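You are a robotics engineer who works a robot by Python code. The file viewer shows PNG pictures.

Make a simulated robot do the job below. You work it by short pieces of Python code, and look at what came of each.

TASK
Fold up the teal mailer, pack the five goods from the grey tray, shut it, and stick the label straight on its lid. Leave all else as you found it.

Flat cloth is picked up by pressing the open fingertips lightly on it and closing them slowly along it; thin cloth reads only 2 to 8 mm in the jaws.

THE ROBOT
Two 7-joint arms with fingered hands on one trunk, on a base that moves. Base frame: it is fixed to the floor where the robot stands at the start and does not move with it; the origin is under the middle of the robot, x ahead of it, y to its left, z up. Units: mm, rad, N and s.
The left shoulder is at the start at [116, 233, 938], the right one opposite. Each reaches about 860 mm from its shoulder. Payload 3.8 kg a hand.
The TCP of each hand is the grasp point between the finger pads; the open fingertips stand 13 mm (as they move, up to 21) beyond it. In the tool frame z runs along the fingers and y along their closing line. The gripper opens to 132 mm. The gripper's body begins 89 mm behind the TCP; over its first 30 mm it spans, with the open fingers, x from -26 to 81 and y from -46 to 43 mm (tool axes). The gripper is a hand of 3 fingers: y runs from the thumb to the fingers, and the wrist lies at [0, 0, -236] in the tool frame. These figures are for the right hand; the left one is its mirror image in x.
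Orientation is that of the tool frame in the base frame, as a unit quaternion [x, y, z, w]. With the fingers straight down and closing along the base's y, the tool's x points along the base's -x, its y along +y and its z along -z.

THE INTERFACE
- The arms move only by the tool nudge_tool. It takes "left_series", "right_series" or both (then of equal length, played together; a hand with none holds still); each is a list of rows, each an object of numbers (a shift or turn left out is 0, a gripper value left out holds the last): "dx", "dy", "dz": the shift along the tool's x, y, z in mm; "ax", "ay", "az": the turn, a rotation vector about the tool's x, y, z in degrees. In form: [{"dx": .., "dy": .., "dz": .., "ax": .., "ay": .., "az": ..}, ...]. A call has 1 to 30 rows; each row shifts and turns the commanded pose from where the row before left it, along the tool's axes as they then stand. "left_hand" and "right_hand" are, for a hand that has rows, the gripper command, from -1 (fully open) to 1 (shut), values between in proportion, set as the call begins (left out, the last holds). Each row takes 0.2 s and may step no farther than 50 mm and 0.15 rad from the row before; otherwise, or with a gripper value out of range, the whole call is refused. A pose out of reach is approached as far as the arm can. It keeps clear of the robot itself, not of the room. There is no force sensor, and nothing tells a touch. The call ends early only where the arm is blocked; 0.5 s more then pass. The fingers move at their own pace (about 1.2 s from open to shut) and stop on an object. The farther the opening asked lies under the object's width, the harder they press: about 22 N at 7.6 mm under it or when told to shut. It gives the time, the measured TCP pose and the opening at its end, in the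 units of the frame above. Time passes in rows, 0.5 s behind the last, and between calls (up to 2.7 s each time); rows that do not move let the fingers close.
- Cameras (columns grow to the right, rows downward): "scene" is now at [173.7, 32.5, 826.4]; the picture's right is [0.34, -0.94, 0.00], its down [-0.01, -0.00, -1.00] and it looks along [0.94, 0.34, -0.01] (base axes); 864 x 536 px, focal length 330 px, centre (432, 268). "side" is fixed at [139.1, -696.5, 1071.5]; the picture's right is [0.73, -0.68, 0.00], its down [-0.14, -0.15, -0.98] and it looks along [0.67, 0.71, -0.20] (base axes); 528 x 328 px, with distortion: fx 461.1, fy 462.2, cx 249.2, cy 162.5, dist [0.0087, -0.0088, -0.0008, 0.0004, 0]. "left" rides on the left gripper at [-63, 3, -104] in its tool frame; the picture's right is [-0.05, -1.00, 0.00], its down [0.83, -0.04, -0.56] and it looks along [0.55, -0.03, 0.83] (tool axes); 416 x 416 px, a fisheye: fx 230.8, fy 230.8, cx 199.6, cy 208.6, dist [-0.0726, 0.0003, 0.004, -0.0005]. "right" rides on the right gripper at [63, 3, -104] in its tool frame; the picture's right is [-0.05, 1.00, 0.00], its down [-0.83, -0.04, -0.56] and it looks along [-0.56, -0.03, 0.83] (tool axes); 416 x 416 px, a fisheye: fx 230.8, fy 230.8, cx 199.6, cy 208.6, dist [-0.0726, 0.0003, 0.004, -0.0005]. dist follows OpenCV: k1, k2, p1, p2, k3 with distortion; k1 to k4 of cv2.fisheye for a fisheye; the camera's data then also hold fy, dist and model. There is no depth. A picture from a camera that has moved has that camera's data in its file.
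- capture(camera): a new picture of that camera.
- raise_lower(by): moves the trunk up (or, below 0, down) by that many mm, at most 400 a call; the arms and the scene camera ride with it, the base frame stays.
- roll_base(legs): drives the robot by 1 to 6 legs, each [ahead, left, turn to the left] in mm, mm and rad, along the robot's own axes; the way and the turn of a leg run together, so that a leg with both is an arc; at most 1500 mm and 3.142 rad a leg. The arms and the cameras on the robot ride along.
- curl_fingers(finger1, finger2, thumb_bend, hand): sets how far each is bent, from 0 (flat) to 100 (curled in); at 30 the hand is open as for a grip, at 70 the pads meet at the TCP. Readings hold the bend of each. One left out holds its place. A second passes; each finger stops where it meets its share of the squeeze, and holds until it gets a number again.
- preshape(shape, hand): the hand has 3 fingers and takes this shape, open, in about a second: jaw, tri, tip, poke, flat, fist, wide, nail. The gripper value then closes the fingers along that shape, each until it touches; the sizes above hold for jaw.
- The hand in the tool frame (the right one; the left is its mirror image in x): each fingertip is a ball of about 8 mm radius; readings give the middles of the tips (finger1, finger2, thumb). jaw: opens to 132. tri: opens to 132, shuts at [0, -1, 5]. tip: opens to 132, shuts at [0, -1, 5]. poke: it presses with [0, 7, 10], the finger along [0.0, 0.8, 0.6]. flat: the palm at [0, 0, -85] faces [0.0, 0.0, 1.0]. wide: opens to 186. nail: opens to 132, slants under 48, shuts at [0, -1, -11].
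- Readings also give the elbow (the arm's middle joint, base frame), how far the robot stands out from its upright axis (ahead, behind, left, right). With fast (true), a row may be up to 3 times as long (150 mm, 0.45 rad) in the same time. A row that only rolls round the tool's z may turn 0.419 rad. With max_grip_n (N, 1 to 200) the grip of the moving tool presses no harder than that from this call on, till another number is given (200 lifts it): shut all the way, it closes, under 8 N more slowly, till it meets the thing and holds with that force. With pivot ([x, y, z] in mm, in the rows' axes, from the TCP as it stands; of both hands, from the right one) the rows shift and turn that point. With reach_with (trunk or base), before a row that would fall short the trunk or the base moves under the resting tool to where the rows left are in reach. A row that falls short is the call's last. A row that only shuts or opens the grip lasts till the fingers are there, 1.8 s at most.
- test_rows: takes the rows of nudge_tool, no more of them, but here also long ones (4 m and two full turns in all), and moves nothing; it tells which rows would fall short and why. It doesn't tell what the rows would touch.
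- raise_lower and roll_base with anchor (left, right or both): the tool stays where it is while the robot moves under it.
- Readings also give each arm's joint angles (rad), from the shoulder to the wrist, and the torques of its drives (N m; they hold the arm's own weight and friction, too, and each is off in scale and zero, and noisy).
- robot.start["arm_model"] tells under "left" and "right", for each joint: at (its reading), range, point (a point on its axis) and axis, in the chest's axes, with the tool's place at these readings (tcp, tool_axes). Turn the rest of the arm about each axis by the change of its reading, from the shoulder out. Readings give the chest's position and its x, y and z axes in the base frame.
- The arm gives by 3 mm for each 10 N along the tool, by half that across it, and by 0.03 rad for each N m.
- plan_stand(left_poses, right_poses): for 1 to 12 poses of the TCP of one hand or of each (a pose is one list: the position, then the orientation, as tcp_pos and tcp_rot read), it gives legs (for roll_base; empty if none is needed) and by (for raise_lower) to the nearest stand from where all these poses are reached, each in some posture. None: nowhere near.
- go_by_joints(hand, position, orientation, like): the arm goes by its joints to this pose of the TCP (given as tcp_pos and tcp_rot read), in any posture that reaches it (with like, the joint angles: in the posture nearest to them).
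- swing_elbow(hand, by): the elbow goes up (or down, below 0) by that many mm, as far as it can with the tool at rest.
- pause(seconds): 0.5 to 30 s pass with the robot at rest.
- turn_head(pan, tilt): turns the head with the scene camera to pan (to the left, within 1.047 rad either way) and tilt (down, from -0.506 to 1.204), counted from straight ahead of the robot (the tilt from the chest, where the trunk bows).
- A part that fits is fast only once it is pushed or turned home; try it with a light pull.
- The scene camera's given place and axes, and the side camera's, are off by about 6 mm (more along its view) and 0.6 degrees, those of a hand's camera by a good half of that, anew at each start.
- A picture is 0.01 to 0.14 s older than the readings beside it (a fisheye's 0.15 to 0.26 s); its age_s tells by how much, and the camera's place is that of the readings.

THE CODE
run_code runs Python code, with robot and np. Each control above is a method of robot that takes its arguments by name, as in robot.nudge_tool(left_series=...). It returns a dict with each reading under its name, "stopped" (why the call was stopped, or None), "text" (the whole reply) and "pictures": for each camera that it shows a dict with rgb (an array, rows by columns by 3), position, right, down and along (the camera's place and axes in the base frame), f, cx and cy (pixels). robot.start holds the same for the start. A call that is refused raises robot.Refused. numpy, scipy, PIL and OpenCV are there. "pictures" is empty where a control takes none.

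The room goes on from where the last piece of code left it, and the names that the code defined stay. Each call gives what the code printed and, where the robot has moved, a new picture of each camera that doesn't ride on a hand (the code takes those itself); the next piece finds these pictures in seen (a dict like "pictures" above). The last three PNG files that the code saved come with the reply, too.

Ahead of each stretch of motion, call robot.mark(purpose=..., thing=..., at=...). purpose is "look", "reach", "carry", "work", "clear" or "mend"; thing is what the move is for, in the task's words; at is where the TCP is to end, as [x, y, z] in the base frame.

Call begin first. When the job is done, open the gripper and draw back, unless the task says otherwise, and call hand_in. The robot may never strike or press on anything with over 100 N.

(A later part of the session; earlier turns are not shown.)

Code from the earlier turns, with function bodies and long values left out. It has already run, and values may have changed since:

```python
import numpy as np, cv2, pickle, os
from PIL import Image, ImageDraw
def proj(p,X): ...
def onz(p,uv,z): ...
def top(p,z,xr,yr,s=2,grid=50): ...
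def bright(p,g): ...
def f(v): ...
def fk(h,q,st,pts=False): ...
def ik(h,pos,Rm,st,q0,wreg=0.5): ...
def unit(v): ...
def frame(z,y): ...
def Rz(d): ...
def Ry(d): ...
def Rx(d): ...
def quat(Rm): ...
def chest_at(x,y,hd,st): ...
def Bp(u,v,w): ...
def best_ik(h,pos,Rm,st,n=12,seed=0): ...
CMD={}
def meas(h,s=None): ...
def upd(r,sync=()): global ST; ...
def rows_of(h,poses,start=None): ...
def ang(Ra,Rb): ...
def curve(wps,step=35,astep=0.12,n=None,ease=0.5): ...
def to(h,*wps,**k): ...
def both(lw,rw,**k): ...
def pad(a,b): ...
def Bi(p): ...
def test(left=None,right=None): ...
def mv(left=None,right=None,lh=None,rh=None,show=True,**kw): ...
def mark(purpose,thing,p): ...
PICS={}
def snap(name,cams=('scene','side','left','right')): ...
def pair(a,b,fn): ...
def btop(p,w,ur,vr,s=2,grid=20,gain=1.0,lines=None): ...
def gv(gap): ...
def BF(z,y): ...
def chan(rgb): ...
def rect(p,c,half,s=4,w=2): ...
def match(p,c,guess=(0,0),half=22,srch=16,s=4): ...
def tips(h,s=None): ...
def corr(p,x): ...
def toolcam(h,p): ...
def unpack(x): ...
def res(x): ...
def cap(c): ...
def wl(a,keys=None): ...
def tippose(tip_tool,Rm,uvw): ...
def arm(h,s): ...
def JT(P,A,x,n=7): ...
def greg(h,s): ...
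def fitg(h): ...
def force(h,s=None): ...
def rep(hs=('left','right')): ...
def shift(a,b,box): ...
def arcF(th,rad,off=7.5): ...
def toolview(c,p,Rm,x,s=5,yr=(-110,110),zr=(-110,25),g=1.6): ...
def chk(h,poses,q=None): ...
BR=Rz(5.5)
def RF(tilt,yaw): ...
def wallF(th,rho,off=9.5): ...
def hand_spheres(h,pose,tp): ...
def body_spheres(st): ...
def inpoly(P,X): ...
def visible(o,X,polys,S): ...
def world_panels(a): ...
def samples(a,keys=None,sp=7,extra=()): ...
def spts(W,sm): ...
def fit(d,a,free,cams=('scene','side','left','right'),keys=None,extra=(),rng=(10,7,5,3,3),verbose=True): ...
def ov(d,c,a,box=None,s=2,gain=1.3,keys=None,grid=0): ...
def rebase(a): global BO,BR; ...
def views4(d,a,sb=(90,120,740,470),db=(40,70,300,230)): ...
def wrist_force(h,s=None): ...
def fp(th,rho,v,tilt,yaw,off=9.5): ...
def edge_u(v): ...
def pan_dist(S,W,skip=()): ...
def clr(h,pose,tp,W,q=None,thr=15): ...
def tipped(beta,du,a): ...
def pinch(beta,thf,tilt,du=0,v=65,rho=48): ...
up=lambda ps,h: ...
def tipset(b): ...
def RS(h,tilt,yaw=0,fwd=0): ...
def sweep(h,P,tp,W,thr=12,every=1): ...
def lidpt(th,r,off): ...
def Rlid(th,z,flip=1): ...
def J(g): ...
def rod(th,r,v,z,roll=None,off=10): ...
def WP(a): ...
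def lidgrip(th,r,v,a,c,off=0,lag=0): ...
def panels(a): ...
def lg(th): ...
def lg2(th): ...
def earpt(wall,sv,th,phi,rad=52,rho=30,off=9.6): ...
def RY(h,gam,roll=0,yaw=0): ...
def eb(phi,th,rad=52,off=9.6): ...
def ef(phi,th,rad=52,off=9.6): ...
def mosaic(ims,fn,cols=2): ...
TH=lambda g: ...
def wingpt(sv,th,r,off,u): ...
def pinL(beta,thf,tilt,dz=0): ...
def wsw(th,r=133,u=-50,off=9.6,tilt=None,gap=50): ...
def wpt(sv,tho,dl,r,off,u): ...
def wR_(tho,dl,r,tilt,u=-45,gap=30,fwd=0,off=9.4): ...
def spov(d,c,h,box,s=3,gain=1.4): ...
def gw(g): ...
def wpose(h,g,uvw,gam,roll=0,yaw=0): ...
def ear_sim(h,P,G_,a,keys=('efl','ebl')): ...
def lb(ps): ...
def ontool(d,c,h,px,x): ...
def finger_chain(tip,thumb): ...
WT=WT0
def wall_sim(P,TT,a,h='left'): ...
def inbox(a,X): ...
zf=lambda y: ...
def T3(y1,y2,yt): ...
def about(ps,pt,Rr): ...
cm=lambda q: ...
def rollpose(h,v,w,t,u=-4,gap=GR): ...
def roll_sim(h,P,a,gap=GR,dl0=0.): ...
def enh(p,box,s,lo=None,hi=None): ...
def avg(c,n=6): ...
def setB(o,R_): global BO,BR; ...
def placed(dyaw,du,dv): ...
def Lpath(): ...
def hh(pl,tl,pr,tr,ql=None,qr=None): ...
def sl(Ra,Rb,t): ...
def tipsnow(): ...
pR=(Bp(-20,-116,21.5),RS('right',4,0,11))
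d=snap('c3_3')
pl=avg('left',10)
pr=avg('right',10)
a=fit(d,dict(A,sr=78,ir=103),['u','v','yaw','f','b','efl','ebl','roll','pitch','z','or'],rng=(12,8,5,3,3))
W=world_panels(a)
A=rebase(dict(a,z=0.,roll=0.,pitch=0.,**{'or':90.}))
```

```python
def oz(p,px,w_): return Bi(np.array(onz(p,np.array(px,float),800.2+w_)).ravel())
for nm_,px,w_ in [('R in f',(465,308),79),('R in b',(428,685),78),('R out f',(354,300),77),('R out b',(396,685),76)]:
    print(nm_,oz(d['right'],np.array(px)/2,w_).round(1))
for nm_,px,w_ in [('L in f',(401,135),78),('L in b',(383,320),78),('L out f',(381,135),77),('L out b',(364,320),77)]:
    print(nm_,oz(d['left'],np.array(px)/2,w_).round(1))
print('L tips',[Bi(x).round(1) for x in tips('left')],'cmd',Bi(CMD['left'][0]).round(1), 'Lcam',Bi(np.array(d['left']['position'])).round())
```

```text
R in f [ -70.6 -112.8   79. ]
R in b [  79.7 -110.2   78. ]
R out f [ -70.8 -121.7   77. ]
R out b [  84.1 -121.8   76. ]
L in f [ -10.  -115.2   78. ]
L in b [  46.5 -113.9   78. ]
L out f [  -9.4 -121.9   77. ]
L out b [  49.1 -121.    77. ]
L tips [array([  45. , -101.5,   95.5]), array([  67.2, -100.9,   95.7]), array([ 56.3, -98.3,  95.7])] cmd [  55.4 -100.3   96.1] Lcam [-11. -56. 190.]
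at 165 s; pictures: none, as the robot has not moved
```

```python
tl=ST['left_fingertips'];tr=ST['right_fingertips'];qr=np.array(ST['right_joint angles'])
for uL,tL in [(48,28),(48,22),(48,16),(44,20)]:
    pL=tippose((0,0,3.5),RS('left',tL),(uL,-115,82));ql=chk('left',[pL])
    print(uL,tL,hh(pL,tl,CMD['right'],tr,ql,qr),{k:(float(v[0]),v[1]) for k,v in clr('left',pL,tl,WP(A),ql,14).items()})
```

```text
left q [ 1.89  0.6  -1.94  1.55 -0.9   0.56  2.42] maxerr 0.0 margin 0.58 j 7 elbow [ 574.  480. 1253.] wrist [ 713.  269. 1094.]
48 28 (14.2, 55, 50) {'ebr': (-0.5, 'f1.14'), 'lid': (1.0, 'body12'), 'tuck': (9.5, 'body9'), 'or': (-1.7, 'f2.14'), 'sr': (-4.2, 'f1.14'), 'ir': (-4.2, 'f1.14')}
left q [ 1.96  0.53 -1.99  1.52 -0.91  0.62  2.5 ] maxerr 0.0 margin 0.51 j 7 elbow [ 575.  454. 1268.] wrist [ 714.  246. 1105.]
48 22 (7.2, 55, 51) {'ebr': (-0.4, 'f1.14'), 'lid': (1.7, 'body12'), 'tuck': (11.1, 'body9'), 'or': (-1.7, 'f2.14'), 'sr': (-4.1, 'f1.14'), 'ir': (-4.1, 'f1.14')}
left q [ 2.01  0.46 -2.03  1.48 -0.91  0.69  2.55] maxerr 0.0 margin 0.45 j 7 elbow [ 575.  428. 1279.] wrist [ 715.  222. 1113.]
48 16 (-0.9, 55, 52) {'ebr': (-0.3, 'f1.14'), 'lid': (2.1, 'body12'), 'tuck': (13.5, 'body9'), 'or': (-1.8, 'f2.14'), 'sr': (-4.2, 'f2.14'), 'ir': (-4.1, 'f2.14')}
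left q [ 1.99  0.51 -2.01  1.53 -0.92  0.63  2.53] maxerr 0.0 margin 0.47 j 7 elbow [ 575.  446. 1275.] wrist [ 711.  238. 1108.]
44 20 (2.8, 55, 51) {'ebr': (-0.4, 'f2.14'), 'lid': (5.8, 'body12'), 'or': (-1.7, 'f2.14'), 'sr': (-4.1, 'f1.14'), 'ir': (-4.1, 'f1.14')}
at 165 s; pictures: none, as the robot has not moved
```

```python
bias=meas('left')[0]-CMD['left'][0];print(BR.T@bias)
def Lp(w,v=-115,t=26,u=45):
    p_,R_=tippose((0,0,3.5),RS('left',t),(u,v,w));return (p_-bias,R_)
P=[Lp(94,-109),Lp(90,-114),Lp(85,-115),Lp(81,-115),Lp(78,-115)]
mark('work','top of the right side wall (press the tabs home)',P[-1][0])
r=mv(P,None)
d=snap('c3_4')
pl=avg('left',6);pr=avg('right',6)
pair(enh(pl,(165,60,285,230),5,5,120),enh(pr,(150,40,260,200),5.3,5,140),'a.png')
```

```text
[0.37 0.74 2.68]
t 166.8 stopped: None chest [240.4, 174.2, 1177.3]
left box [  43.1 -114.8   88.8] err [-1.6 -0.6 10.3] fkerr [-0.8 -1.6 10.1] rot [-0.3 -0.8  0.6] F [-5.5  2.2 18.9] gap 0.1 wide [72.0, 72.0, 73.0]
   tips [[31.4, -118.5, 85.0], [54.8, -118.9, 85.6], [42.5, -112.8, 86.6]] tool [[-11.8, 1.6, 4.8], [11.6, 2.3, 4.9], [-0.6, -2.8, 1.1]] q [1.939, 0.579, -1.979, 1.576, -0.918, 0.543, 2.487]
right box [ -14.7 -118.3   20. ] err [-0.9 -0.3 -1.5] fkerr [-1.  -0.7 -2.5] rot [-0.1 -0.   0.1] F [ 1.9 -1.6 -4. ] gap 14.0 jaw [70.0, 70.0, 66.0]
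   tips [[-25.7, -108.5, 15.2], [-2.4, -109.1, 20.0], [-14.5, -129.5, 18.0]] tool [[11.5, 9.8, 3.3], [-12.2, 8.8, 3.0], [0.4, -11.3, 1.2]] q [1.236, 0.731, -1.299, 1.998, 1.011, -1.426, -0.009]
at 167 s; pictures: scene, side, a.png
```

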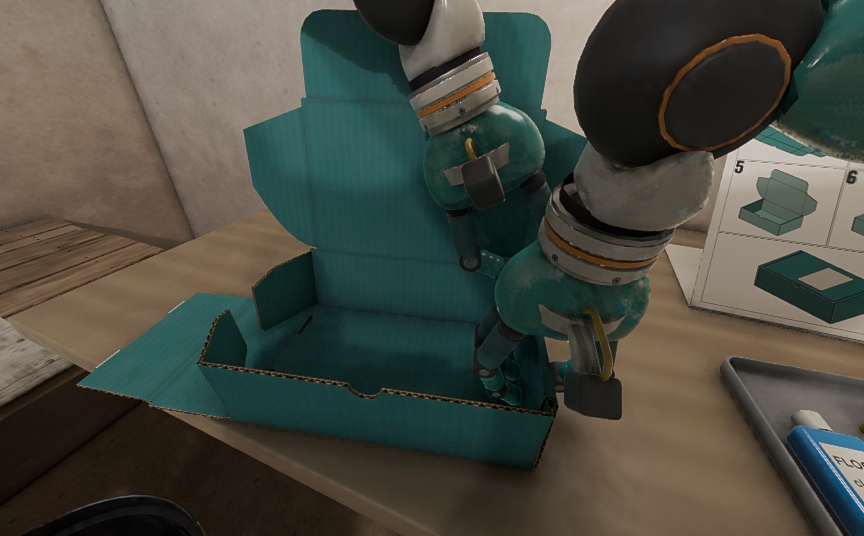

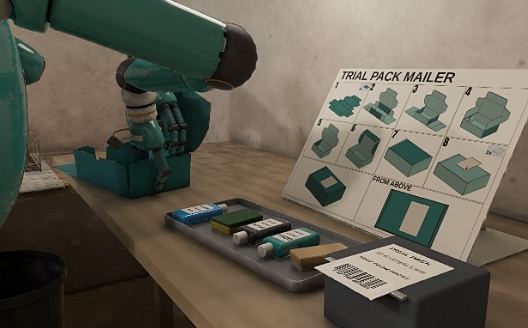

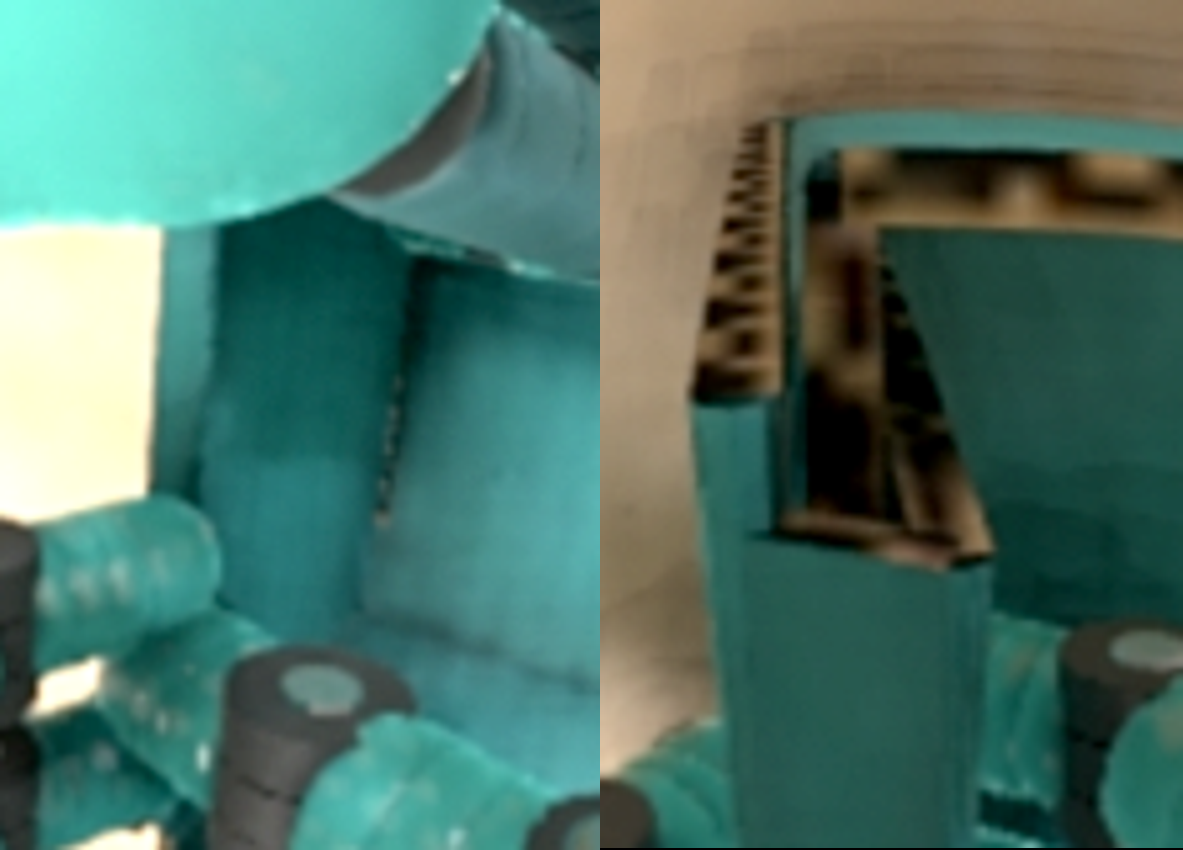

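```python
pR2=(CMD['right'][0]+np.array([0,0,-4.]),CMD['right'][1])
P=[Lp(75,-113.5),Lp(72,-112.5),Lp(71,-112)]
r=mv(P,curve([CMD['right'],pR2],n=3))
d=snap('c3_5')
pl=avg('left',6);pr=avg('right',6)
pair(enh(pl,(165,60,285,230),5,5,120),enh(pr,(150,40,260,200),5.3,5,140),'a.png')
```

```text
t 167.7 stopped: None chest [239.7, 175.7, 1178.6]
left box [  43.7 -113.7   88.2] err [-0.9 -2.5 16.7] fkerr [-0.2 -1.7 17.6] rot [-1.  -1.1  0.6] F [-7.   1.8 31.7] gap 0.1 wide [72.0, 72.0, 72.0]
   tips [[31.9, -118.8, 85.3], [56.2, -119.1, 85.8], [44.2, -112.5, 86.5]] tool [[-11.9, 3.2, 4.6], [12.4, 3.7, 4.8], [0.5, -1.9, 1.0]] q [1.929, 0.586, -1.977, 1.578, -0.918, 0.534, 2.477]
right box [ -14.6 -118.    19. ] err [-0.8 -0.   1.5] fkerr [-0.3  0.5  1.8] rot [-0.  -0.4 -0. ] F [ 3.  -2.4  3.4] gap 14.0 jaw [70.0, 70.0, 66.0]
   tips [[-25.9, -109.7, 14.7], [-2.3, -108.8, 19.1], [-14.4, -129.2, 17.0]] tool [[11.8, 8.3, 2.6], [-12.2, 8.8, 3.0], [0.4, -11.3, 1.2]] q [1.232, 0.73, -1.3, 1.995, 1.005, -1.424, -0.009]
at 168 s; pictures: scene, side, a.png
```

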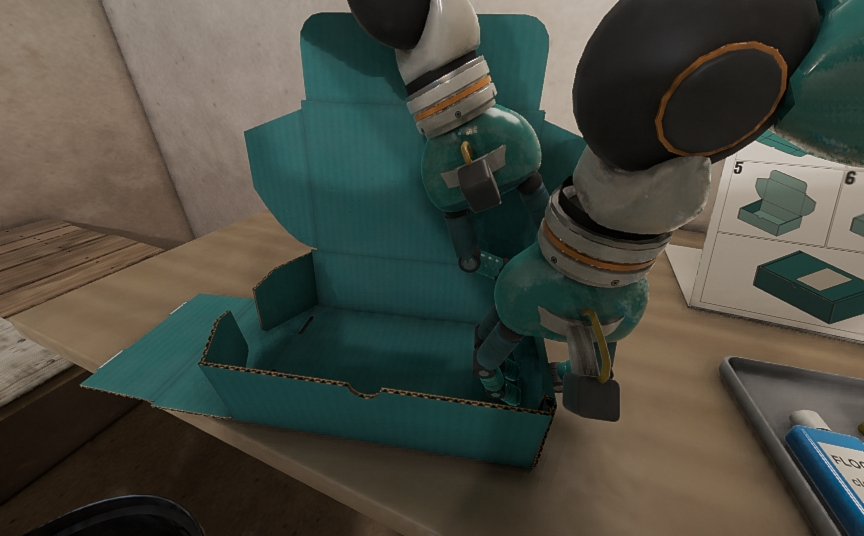

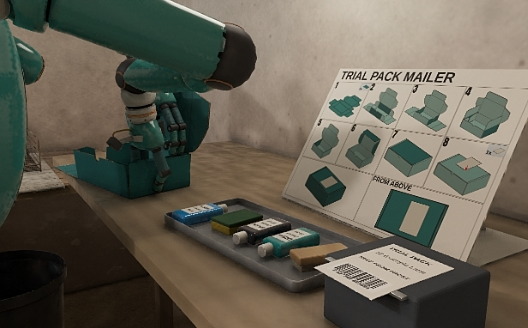

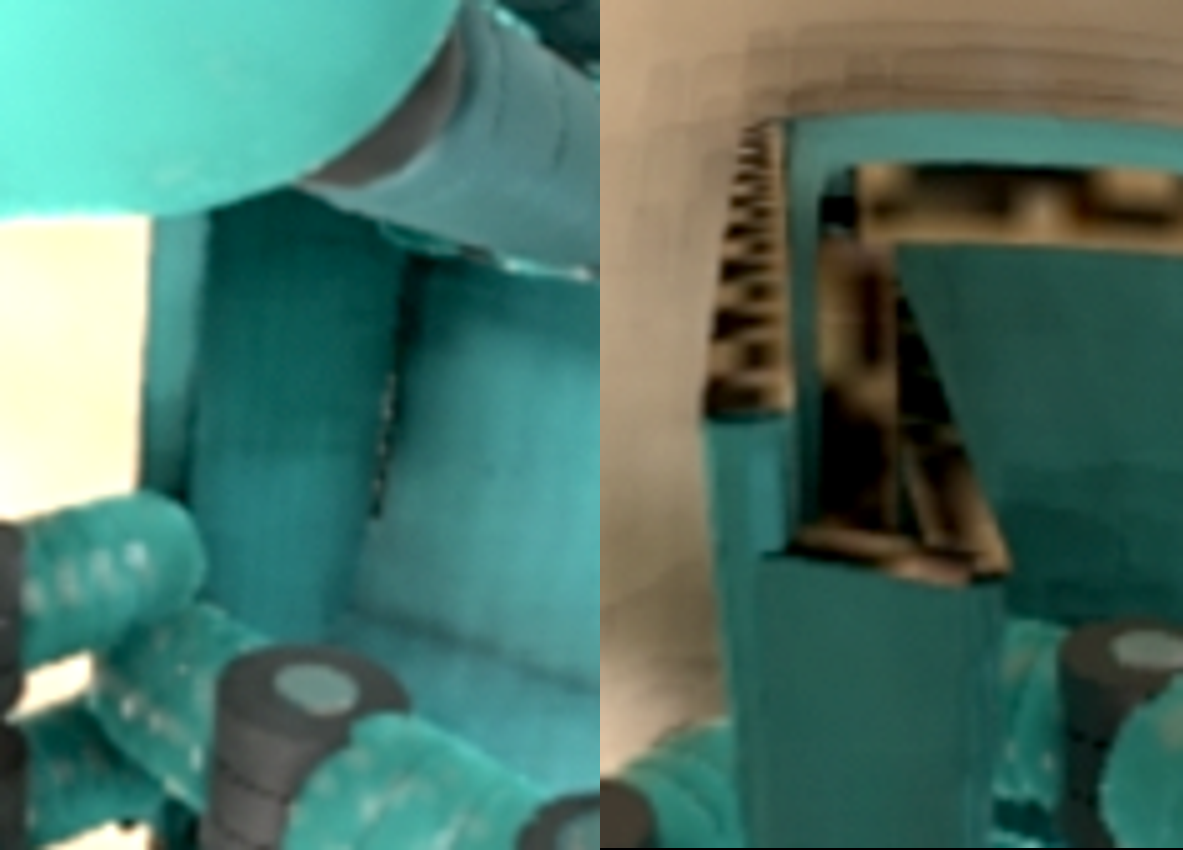

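```python
pl0,pr0=pl,pr
r=mv(None,[CMD['right']],rh=1,max_grip_n=5)
d=snap('c3_6')
pl=avg('left',12);pr=avg('right',6)
pair(enh(pl,(225,105,260,175),12,5,100),enh(pr,(150,40,260,200),5.3,5,140),'a.png')
a=fit(d,dict(A,sr=80,ir=101,roll=0.8),['u','v','yaw','f','b','efl','ebl','roll','pitch','z'],rng=(8,5,3,3));print(a)
pair(enh(avg('scene'),(280,295,340,350),12,5,110),enh(pl0,(225,105,260,175),12,5,100),'b.png')
```

```text
t 168.4 stopped: None chest [240.1, 175.7, 1178.4]
left box [  43.8 -113.8   88. ] err [-0.8 -2.6 16.5] fkerr [-1.  -2.4 17.2] rot [-1.  -1.1  0.6] F [-7.   1.2 31. ] gap 0.1 wide [72.0, 72.0, 72.0]
   tips [[32.0, -118.9, 85.1], [56.3, -119.2, 85.6], [44.3, -112.6, 86.3]] tool [[-11.9, 3.2, 4.6], [12.4, 3.7, 4.8], [0.5, -1.9, 1.0]] q [1.93, 0.586, -1.976, 1.58, -0.918, 0.534, 2.477]
right box [ -14.9 -117.8   19.3] err [-1.1  0.2  1.8] fkerr [-0.2  0.5  2.3] rot [-0.  -0.5 -0. ] F [ 2.2 -2.2  3.8] gap 13.2 jaw [69.0, 70.0, 66.0]
   tips [[-25.7, -108.2, 13.7], [-1.8, -108.5, 18.1], [-13.2, -130.0, 16.6]] tool [[11.6, 9.5, 4.0], [-12.7, 8.8, 4.4], [-0.9, -12.4, 2.1]] q [1.234, 0.731, -1.299, 1.998, 1.005, -1.426, -0.007]
fit {'u': (-0.1, 0.2), 'v': (-0.1, 0.1), 'yaw': (-0.5, 0.1), 'f': (86.2, 0.3), 'b': (84.3, 0.2), 'efl': (66.5, 0.3), 'ebl': (69.8, 0.6), 'roll': (1.3, 0.1), 'pitch': (0.2, 0.2), 'z': (1.3, 0.3)} {'scene': 174, 'side': 128, 'left': 8, 'right': 35} med 0.51
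{'f': 86.23604298666162, 'u': -0.14555959491891618, 'yaw': -0.46964275149433926, 'v': -0.0799787383530059, 'efl': 66.46042635116314, 'efr': 90.0, 'b': 84.31893500227373, 'lid': -0.5, 'ebr': 90.0, 'or': 90.0, 'sr': 80, 'roll': 1.3230808491489003, 'z': 1.264787170043479, 'ir': 101, 'ebl': 69.76498128958298, 'ol': 0.0, 'pitch': 0.17766216307002056}
at 168 s; pictures: scene, side, a.png, b.png
```

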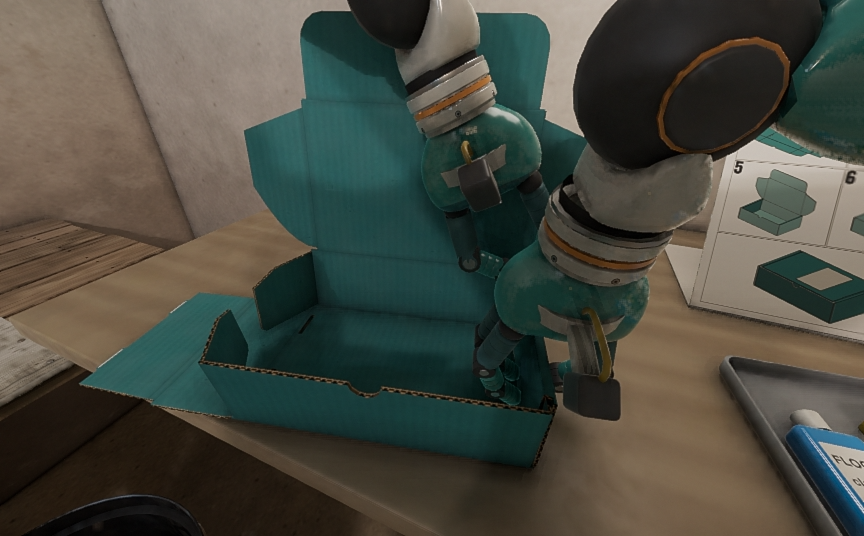

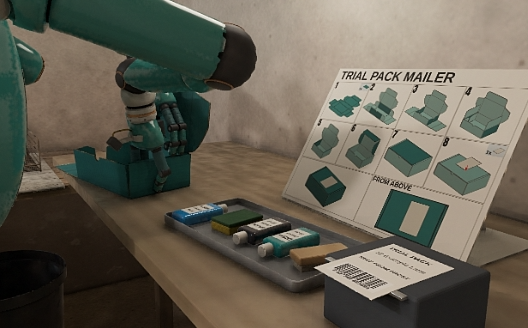

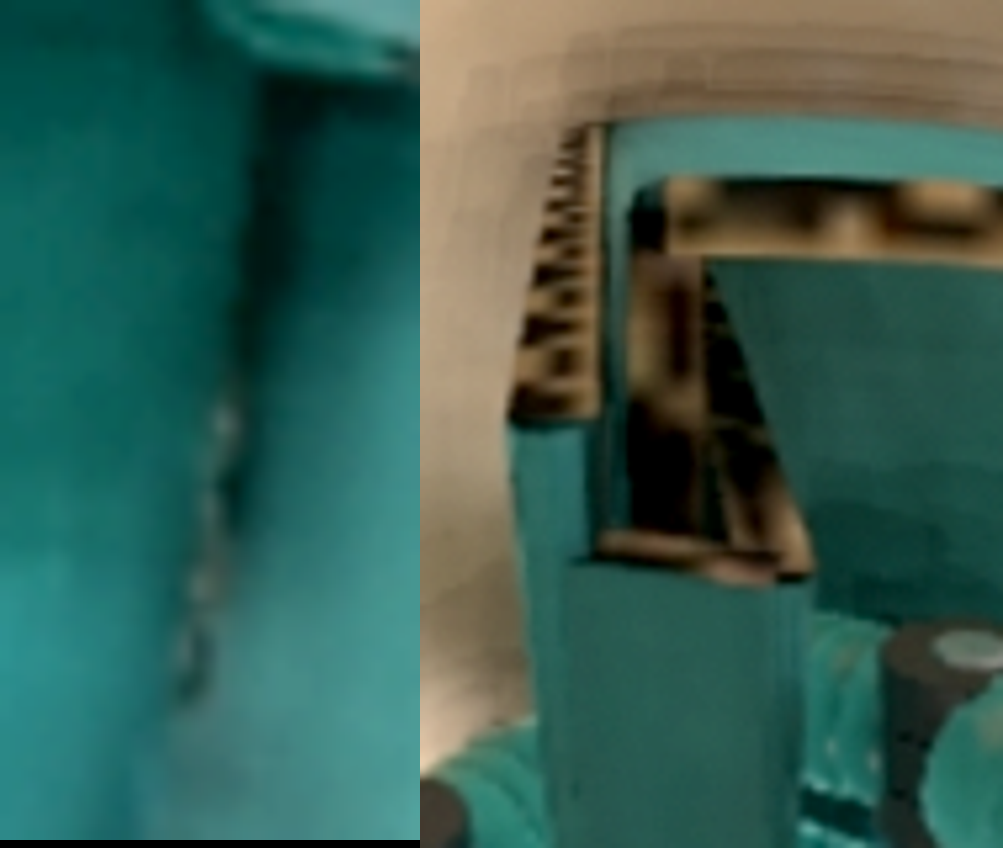

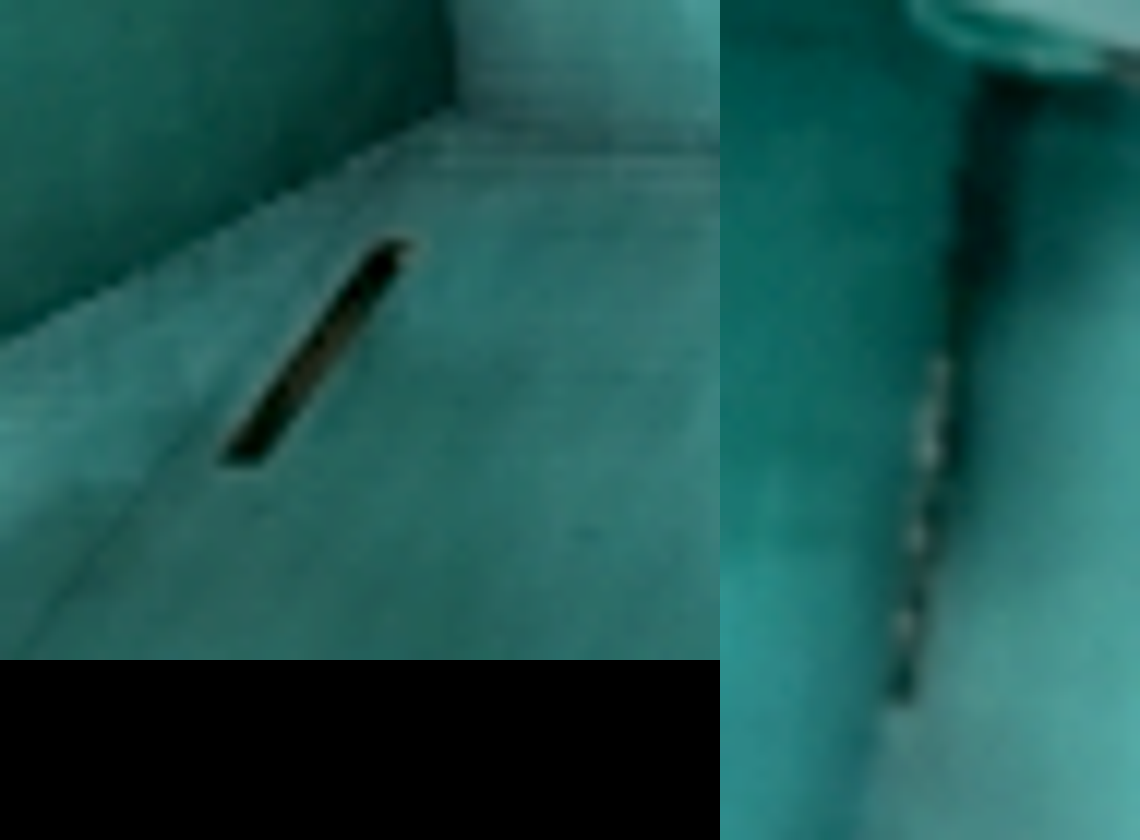

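```python
P=[Lp(80,-113),Lp(90,-112),Lp(97,-108)]
mark('clear','right side wall of the mailer',P[-1][0])
r=mv(P,[CMD['right'],(pR[0]+np.array([0,0,-1.]),pR[1]),pR],rh=gv(30),max_grip_n=200)
d=snap('c3_7')
pl=avg('left',8);pr=avg('right',6)
pair(enh(pl,(165,60,285,230),5,5,120),enh(pr,(150,40,260,200),5.3,5,140),'a.png')
```

```text
t 170.3 stopped: None chest [242.2, 175.1, 1178.0]
left box [  43.8 -106.5   99.9] err [-0.9  0.7  2.4] fkerr [0.1 1.1 2.4] rot [ 0.1 -0.8  0.6] F [-0.1  0.5  0.6] gap 0.1 wide [73.0, 73.0, 71.0]
   tips [[32.0, -109.2, 97.0], [55.7, -109.5, 96.7], [44.0, -104.6, 96.4]] tool [[-11.8, 1.1, 3.6], [11.9, 1.3, 4.4], [0.2, -3.3, 2.3]] q [1.965, 0.611, -1.984, 1.607, -0.915, 0.552, 2.489]
right box [ -14.7 -117.8   22.2] err [-0.9  0.2  0.7] fkerr [ 0.1 -0.  -0.3] rot [ 0.1 -0.2 -0. ] F [-0.6 -0.1  2. ] gap 32.2 jaw [60.0, 61.0, 60.0]
   tips [[-25.8, -93.1, 16.1], [-2.6, -94.4, 21.6], [-13.4, -140.7, 16.7]] tool [[11.7, 24.5, 5.7], [-12.1, 22.9, 4.7], [0.2, -23.3, 3.9]] q [1.237, 0.733, -1.295, 2.004, 1.011, -1.431, -0.003]
at 170 s; pictures: scene, side, a.png
```

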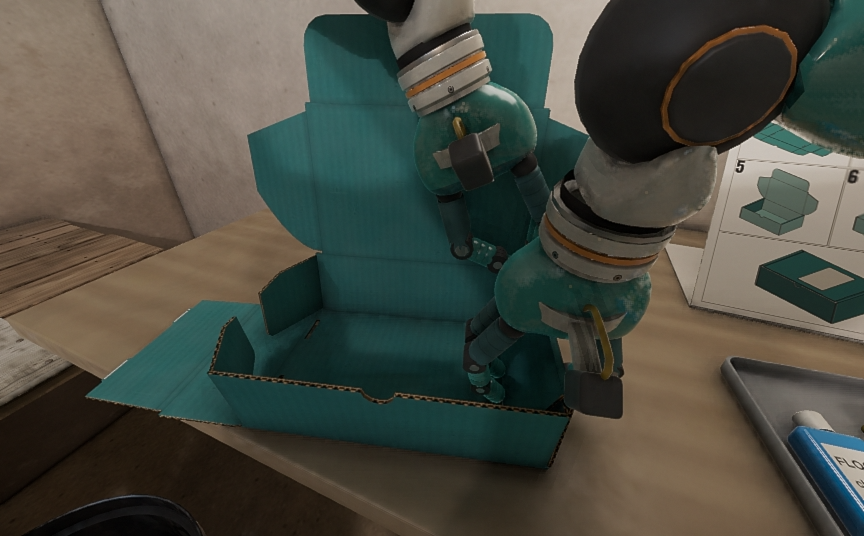

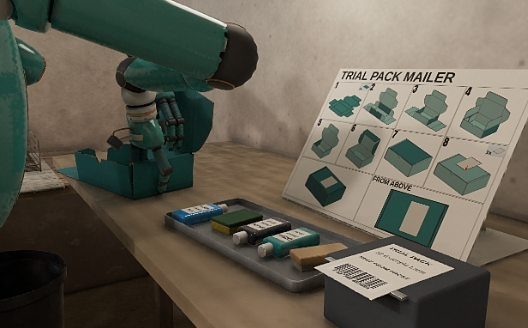

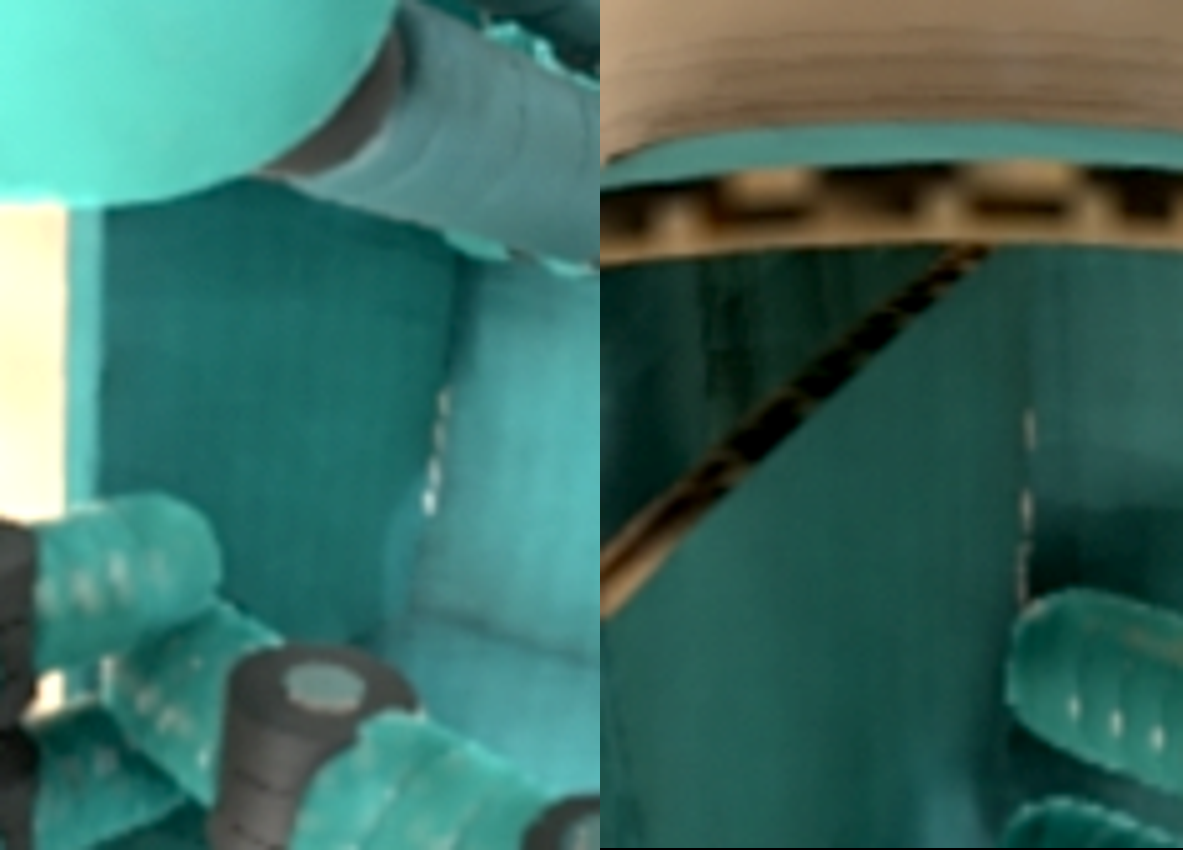

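```python
def rectu(p,a_,u0,vr,wr,s=30,lo=5,hi=150):
    Wb=world_panels(a_)['base'];o=Wb[:4].mean(0)
    # box axes from inbox
    e=np.array([inbox(a_,o+np.eye(3)[i])-inbox(a_,o) for i in range(3)]);o0=o-np.linalg.inv(e.T)@inbox(a_,o);M=np.linalg.inv(e.T)
    V,Ww=np.meshgrid(np.arange(vr[0],vr[1],1/s),np.arange(wr[1],wr[0],-1/s))
    X=o0+np.stack([np.full(V.shape,u0),V,Ww],-1).reshape(-1,3)@M.T
    uv=np.array(proj(p,X)).reshape(V.shape+(2,)).astype(np.float32)
    im=cv2.remap(p['rgb'].astype(np.float32),uv[...,0],uv[...,1],cv2.INTER_CUBIC)
    im=Image.fromarray((255*np.clip((im-lo)/(hi-lo),0,1)**0.8).astype(np.uint8));dr=ImageDraw.Draw(im)
    for v in range(int(np.ceil(vr[0]/2)*2),int(vr[1]),2):
        x=(v-vr[0])*s;dr.line([(x,0),(x,8)],fill=(255,255,0));dr.text((x-10,10),str(v),fill=(255,255,0))
        for w in range(int(np.ceil(wr[0]/2)*2),int(wr[1]),2): dr.point((x,(wr[1]-w)*s),fill=(255,255,0));dr.point((x+1,(wr[1]-w)*s),fill=(255,255,0))
    for w in range(int(np.ceil(wr[0]/2)*2),int(wr[1]),2): dr.text((0,(wr[1]-w)*s-5),str(w),fill=(255,255,0))
    return im
a6=dict(a)
ims=[]
for k in ['c3_2','c3_3','c3_4','c3_6']:
    ak=fit(PICS[k],dict(a6,roll=0.6,z=0.5) if k!='c3_2' else dict(a6,u=3,v=-2,yaw=1,pitch=2,roll=0.6),['u','v','yaw','f','b','efl','ebl','roll','pitch','z'],rng=(8,5,3,3))
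    ims.append(rectu(PICS[k]['right'],ak,-72.5,(-128,-106),(66,86)))
mosaic(ims,'a.png',cols=2)
```

```text
fit {'u': (2.0, 0.3), 'v': (-1.7, 0.1), 'yaw': (1.0, 0.1), 'f': (86.4, 0.3), 'b': (83.5, 0.2), 'efl': (65.7, 0.4), 'ebl': (69.8, 0.5), 'roll': (0.6, 0.1), 'pitch': (2.5, 0.1), 'z': (1.8, 0.2)} {'scene': 187, 'side': 127, 'left': 15, 'right': 31} med 0.45
fit {'u': (-0.5, 0.2), 'v': (0.1, 0.1), 'yaw': (-0.2, 0.1), 'f': (86.8, 0.2), 'b': (83.7, 0.2), 'efl': (66.1, 0.4), 'ebl': (70.0, 0.6), 'roll': (0.2, 0.1), 'pitch': (0.5, 0.1), 'z': (0.2, 0.3)} {'scene': 178, 'side': 121, 'left': 17, 'right': 38} med 0.48
fit {'u': (-0.8, 0.2), 'v': (0.1, 0.1), 'yaw': (-0.4, 0.1), 'f': (85.8, 0.3), 'b': (84.0, 0.2), 'efl': (66.8, 0.3), 'ebl': (70.2, 0.6), 'roll': (1.4, 0.1), 'pitch': (0.3, 0.2), 'z': (1.9, 0.3)} {'scene': 174, 'side': 130, 'left': 12, 'right': 38} med 0.55
fit {'u': (-0.1, 0.2), 'v': (-0.1, 0.1), 'yaw': (-0.5, 0.1), 'f': (86.2, 0.3), 'b': (84.3, 0.2), 'efl': (66.5, 0.3), 'ebl': (69.8, 0.6), 'roll': (1.3, 0.1), 'pitch': (0.2, 0.2), 'z': (1.3, 0.3)} {'scene': 174, 'side': 128, 'left': 8, 'right': 35} med 0.5
at 170 s; pictures: a.png
```

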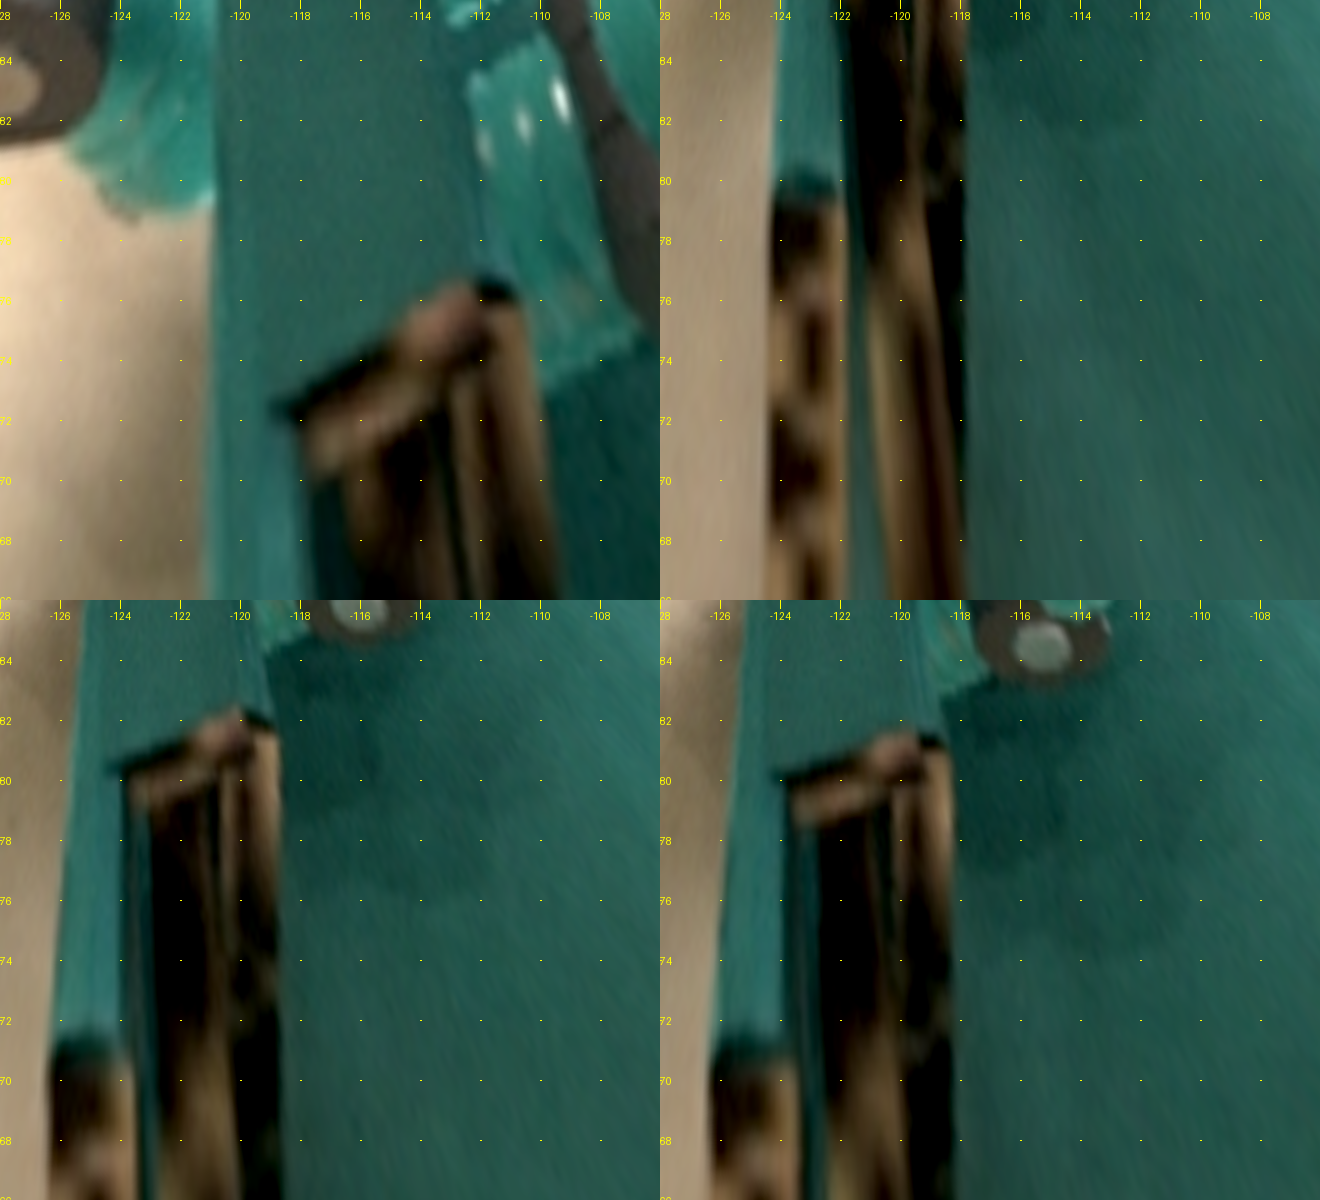

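```python
d=snap('c3_8')
a=fit(d,dict(a6,roll=0,pitch=0,z=0,v=-9,**{'or':88,'sr':55,'ir':100}),['u','v','yaw','f','b','efl','ebl'],rng=(12,8,5,3,3));print(a)
views4(d,a)
A=rebase(dict(a,z=0.))
Au=dict(A,f=90,b=90)
for gam,v_,w_ in [(30,110,52),(25,108,55),(20,106,55),(35,108,50)]:
    for g in (168,162,156,150):
        ps=(Bp(0,v_,w_),RY('left',gam,0,0))
        print(gam,v_,w_,g,{k:(float(x[0]),x[1]) for k,x in clr('left',ps,WT(g),WP(Au),None,6).items()},[Bi(ps[0]+ps[1]@np.array(t)).round().astype(int).tolist() for t in WT(g)] if g==156 else '')
```

```text
fit {'u': (-0.5, 0.2), 'v': (-10.0, 0.1), 'yaw': (0.4, 0.1), 'f': (84.4, 0.2), 'b': (83.2, 0.2), 'efl': (66.5, 0.3), 'ebl': (68.9, 0.6)} {'scene': 171, 'side': 116, 'left': 10, 'right': 40} med 0.59
{'f': 84.35884638743471, 'u': -0.5360140282392225, 'yaw': 0.41591629318087425, 'v': -9.961919083068908, 'efl': 66.46048234643808, 'efr': 90.0, 'b': 83.19508003711061, 'lid': -0.5, 'ebr': 90.0, 'or': 88, 'sr': 55, 'roll': 0, 'z': 0, 'ir': 100, 'ebl': 68.94899726463035, 'ol': 0.0, 'pitch': 0}
BO [665.2  259.53 800.2 ] yaw 2.34
30 110 52 168 {'f': (0.5, 'f2.9'), 'efl': (0.9, 'f2.9'), 'b': (4.5, 'th.12'), 'ebl': (4.5, 'th.12')} 
30 110 52 162 {'f': (-1.8, 'f2.9'), 'efl': (-1.7, 'f2.11'), 'b': (1.5, 'th.12'), 'ebl': (1.5, 'th.12')} 
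30 110 52 156 {'f': (-4.3, 'f2.11'), 'efl': (-4.3, 'f2.11'), 'b': (-1.6, 'th.12'), 'ebl': (-1.6, 'th.12')} [[-87, 117, 42], [-87, 105, 63], [87, 112, 53]]
30 110 52 150 {'f': (-6.7, 'f2.11'), 'efl': (-6.6, 'f2.11'), 'b': (-4.6, 'th.12'), 'ebl': (-4.6, 'th.12')} 
25 108 55 168 {'f': (0.7, 'f2.9'), 'efl': (1.0, 'f2.11'), 'b': (3.9, 'th.12'), 'ebl': (3.9, 'th.12')} 
25 108 55 162 {'f': (-1.8, 'f2.11'), 'efl': (-1.6, 'f2.11'), 'b': (0.9, 'th.12'), 'ebl': (0.9, 'th.12'), 'dl': (5.8, 'th.8')} 
25 108 55 156 {'f': (-4.3, 'f2.11'), 'efl': (-4.3, 'f2.11'), 'b': (-2.2, 'th.12'), 'ebl': (-2.2, 'th.12'), 'dl': (5.7, 'th.8')} [[-87, 114, 44], [-87, 104, 66], [87, 111, 56]]
25 108 55 150 {'f': (-6.7, 'f2.9'), 'efl': (-6.5, 'f2.11'), 'b': (-5.2, 'th.12'), 'ebl': (-5.2, 'th.12'), 'dl': (5.2, 'th.9')} 
20 106 55 168 {'f': (0.3, 'f2.9'), 'efl': (0.7, 'f2.9'), 'b': (3.3, 'th.12'), 'ebl': (3.3, 'th.12')} 
20 106 55 162 {'f': (-2.0, 'f2.9'), 'efl': (-1.9, 'f2.11'), 'b': (0.3, 'th.12'), 'ebl': (0.3, 'th.12')} 
20 106 55 156 {'f': (-4.6, 'f2.9'), 'efl': (-4.4, 'f2.9'), 'b': (-2.6, 'th.12'), 'ebl': (-2.6, 'th.12')} [[-87, 111, 44], [-87, 103, 67], [87, 109, 56]]
20 106 55 150 {'f': (-7.1, 'f2.9'), 'efl': (-6.9, 'f2.9'), 'b': (-5.2, 'th.12'), 'ebl': (-5.2, 'th.12')} 
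35 108 50 168 {'f': (-2.0, 'f2.9'), 'efl': (-1.7, 'f2.9'), 'b': (3.2, 'th.12'), 'ebl': (3.2, 'th.12'), 'dl': (3.6, 'th.7')} 
35 108 50 162 {'f': (-4.3, 'f2.9'), 'efl': (-4.2, 'f2.9'), 'b': (0.4, 'th.12'), 'ebl': (0.4, 'th.12'), 'dl': (4.0, 'th.7')} 
35 108 50 156 {'f': (-6.7, 'f2.9'), 'efl': (-6.7, 'f2.9'), 'b': (-2.5, 'th.12'), 'ebl': (-2.5, 'th.12'), 'dl': (4.5, 'th.7')} [[-87, 115, 41], [-87, 102, 60], [87, 110, 52]]
35 108 50 150 {'f': (-9.1, 'f2.9'), 'efl': (-9.1, 'f2.9'), 'b': (-5.2, 'th.12'), 'ebl': (-5.2, 'th.12'), 'dl': (5.0, 'th.8')}
at 170 s; pictures: a.png, b.png, c.png
```

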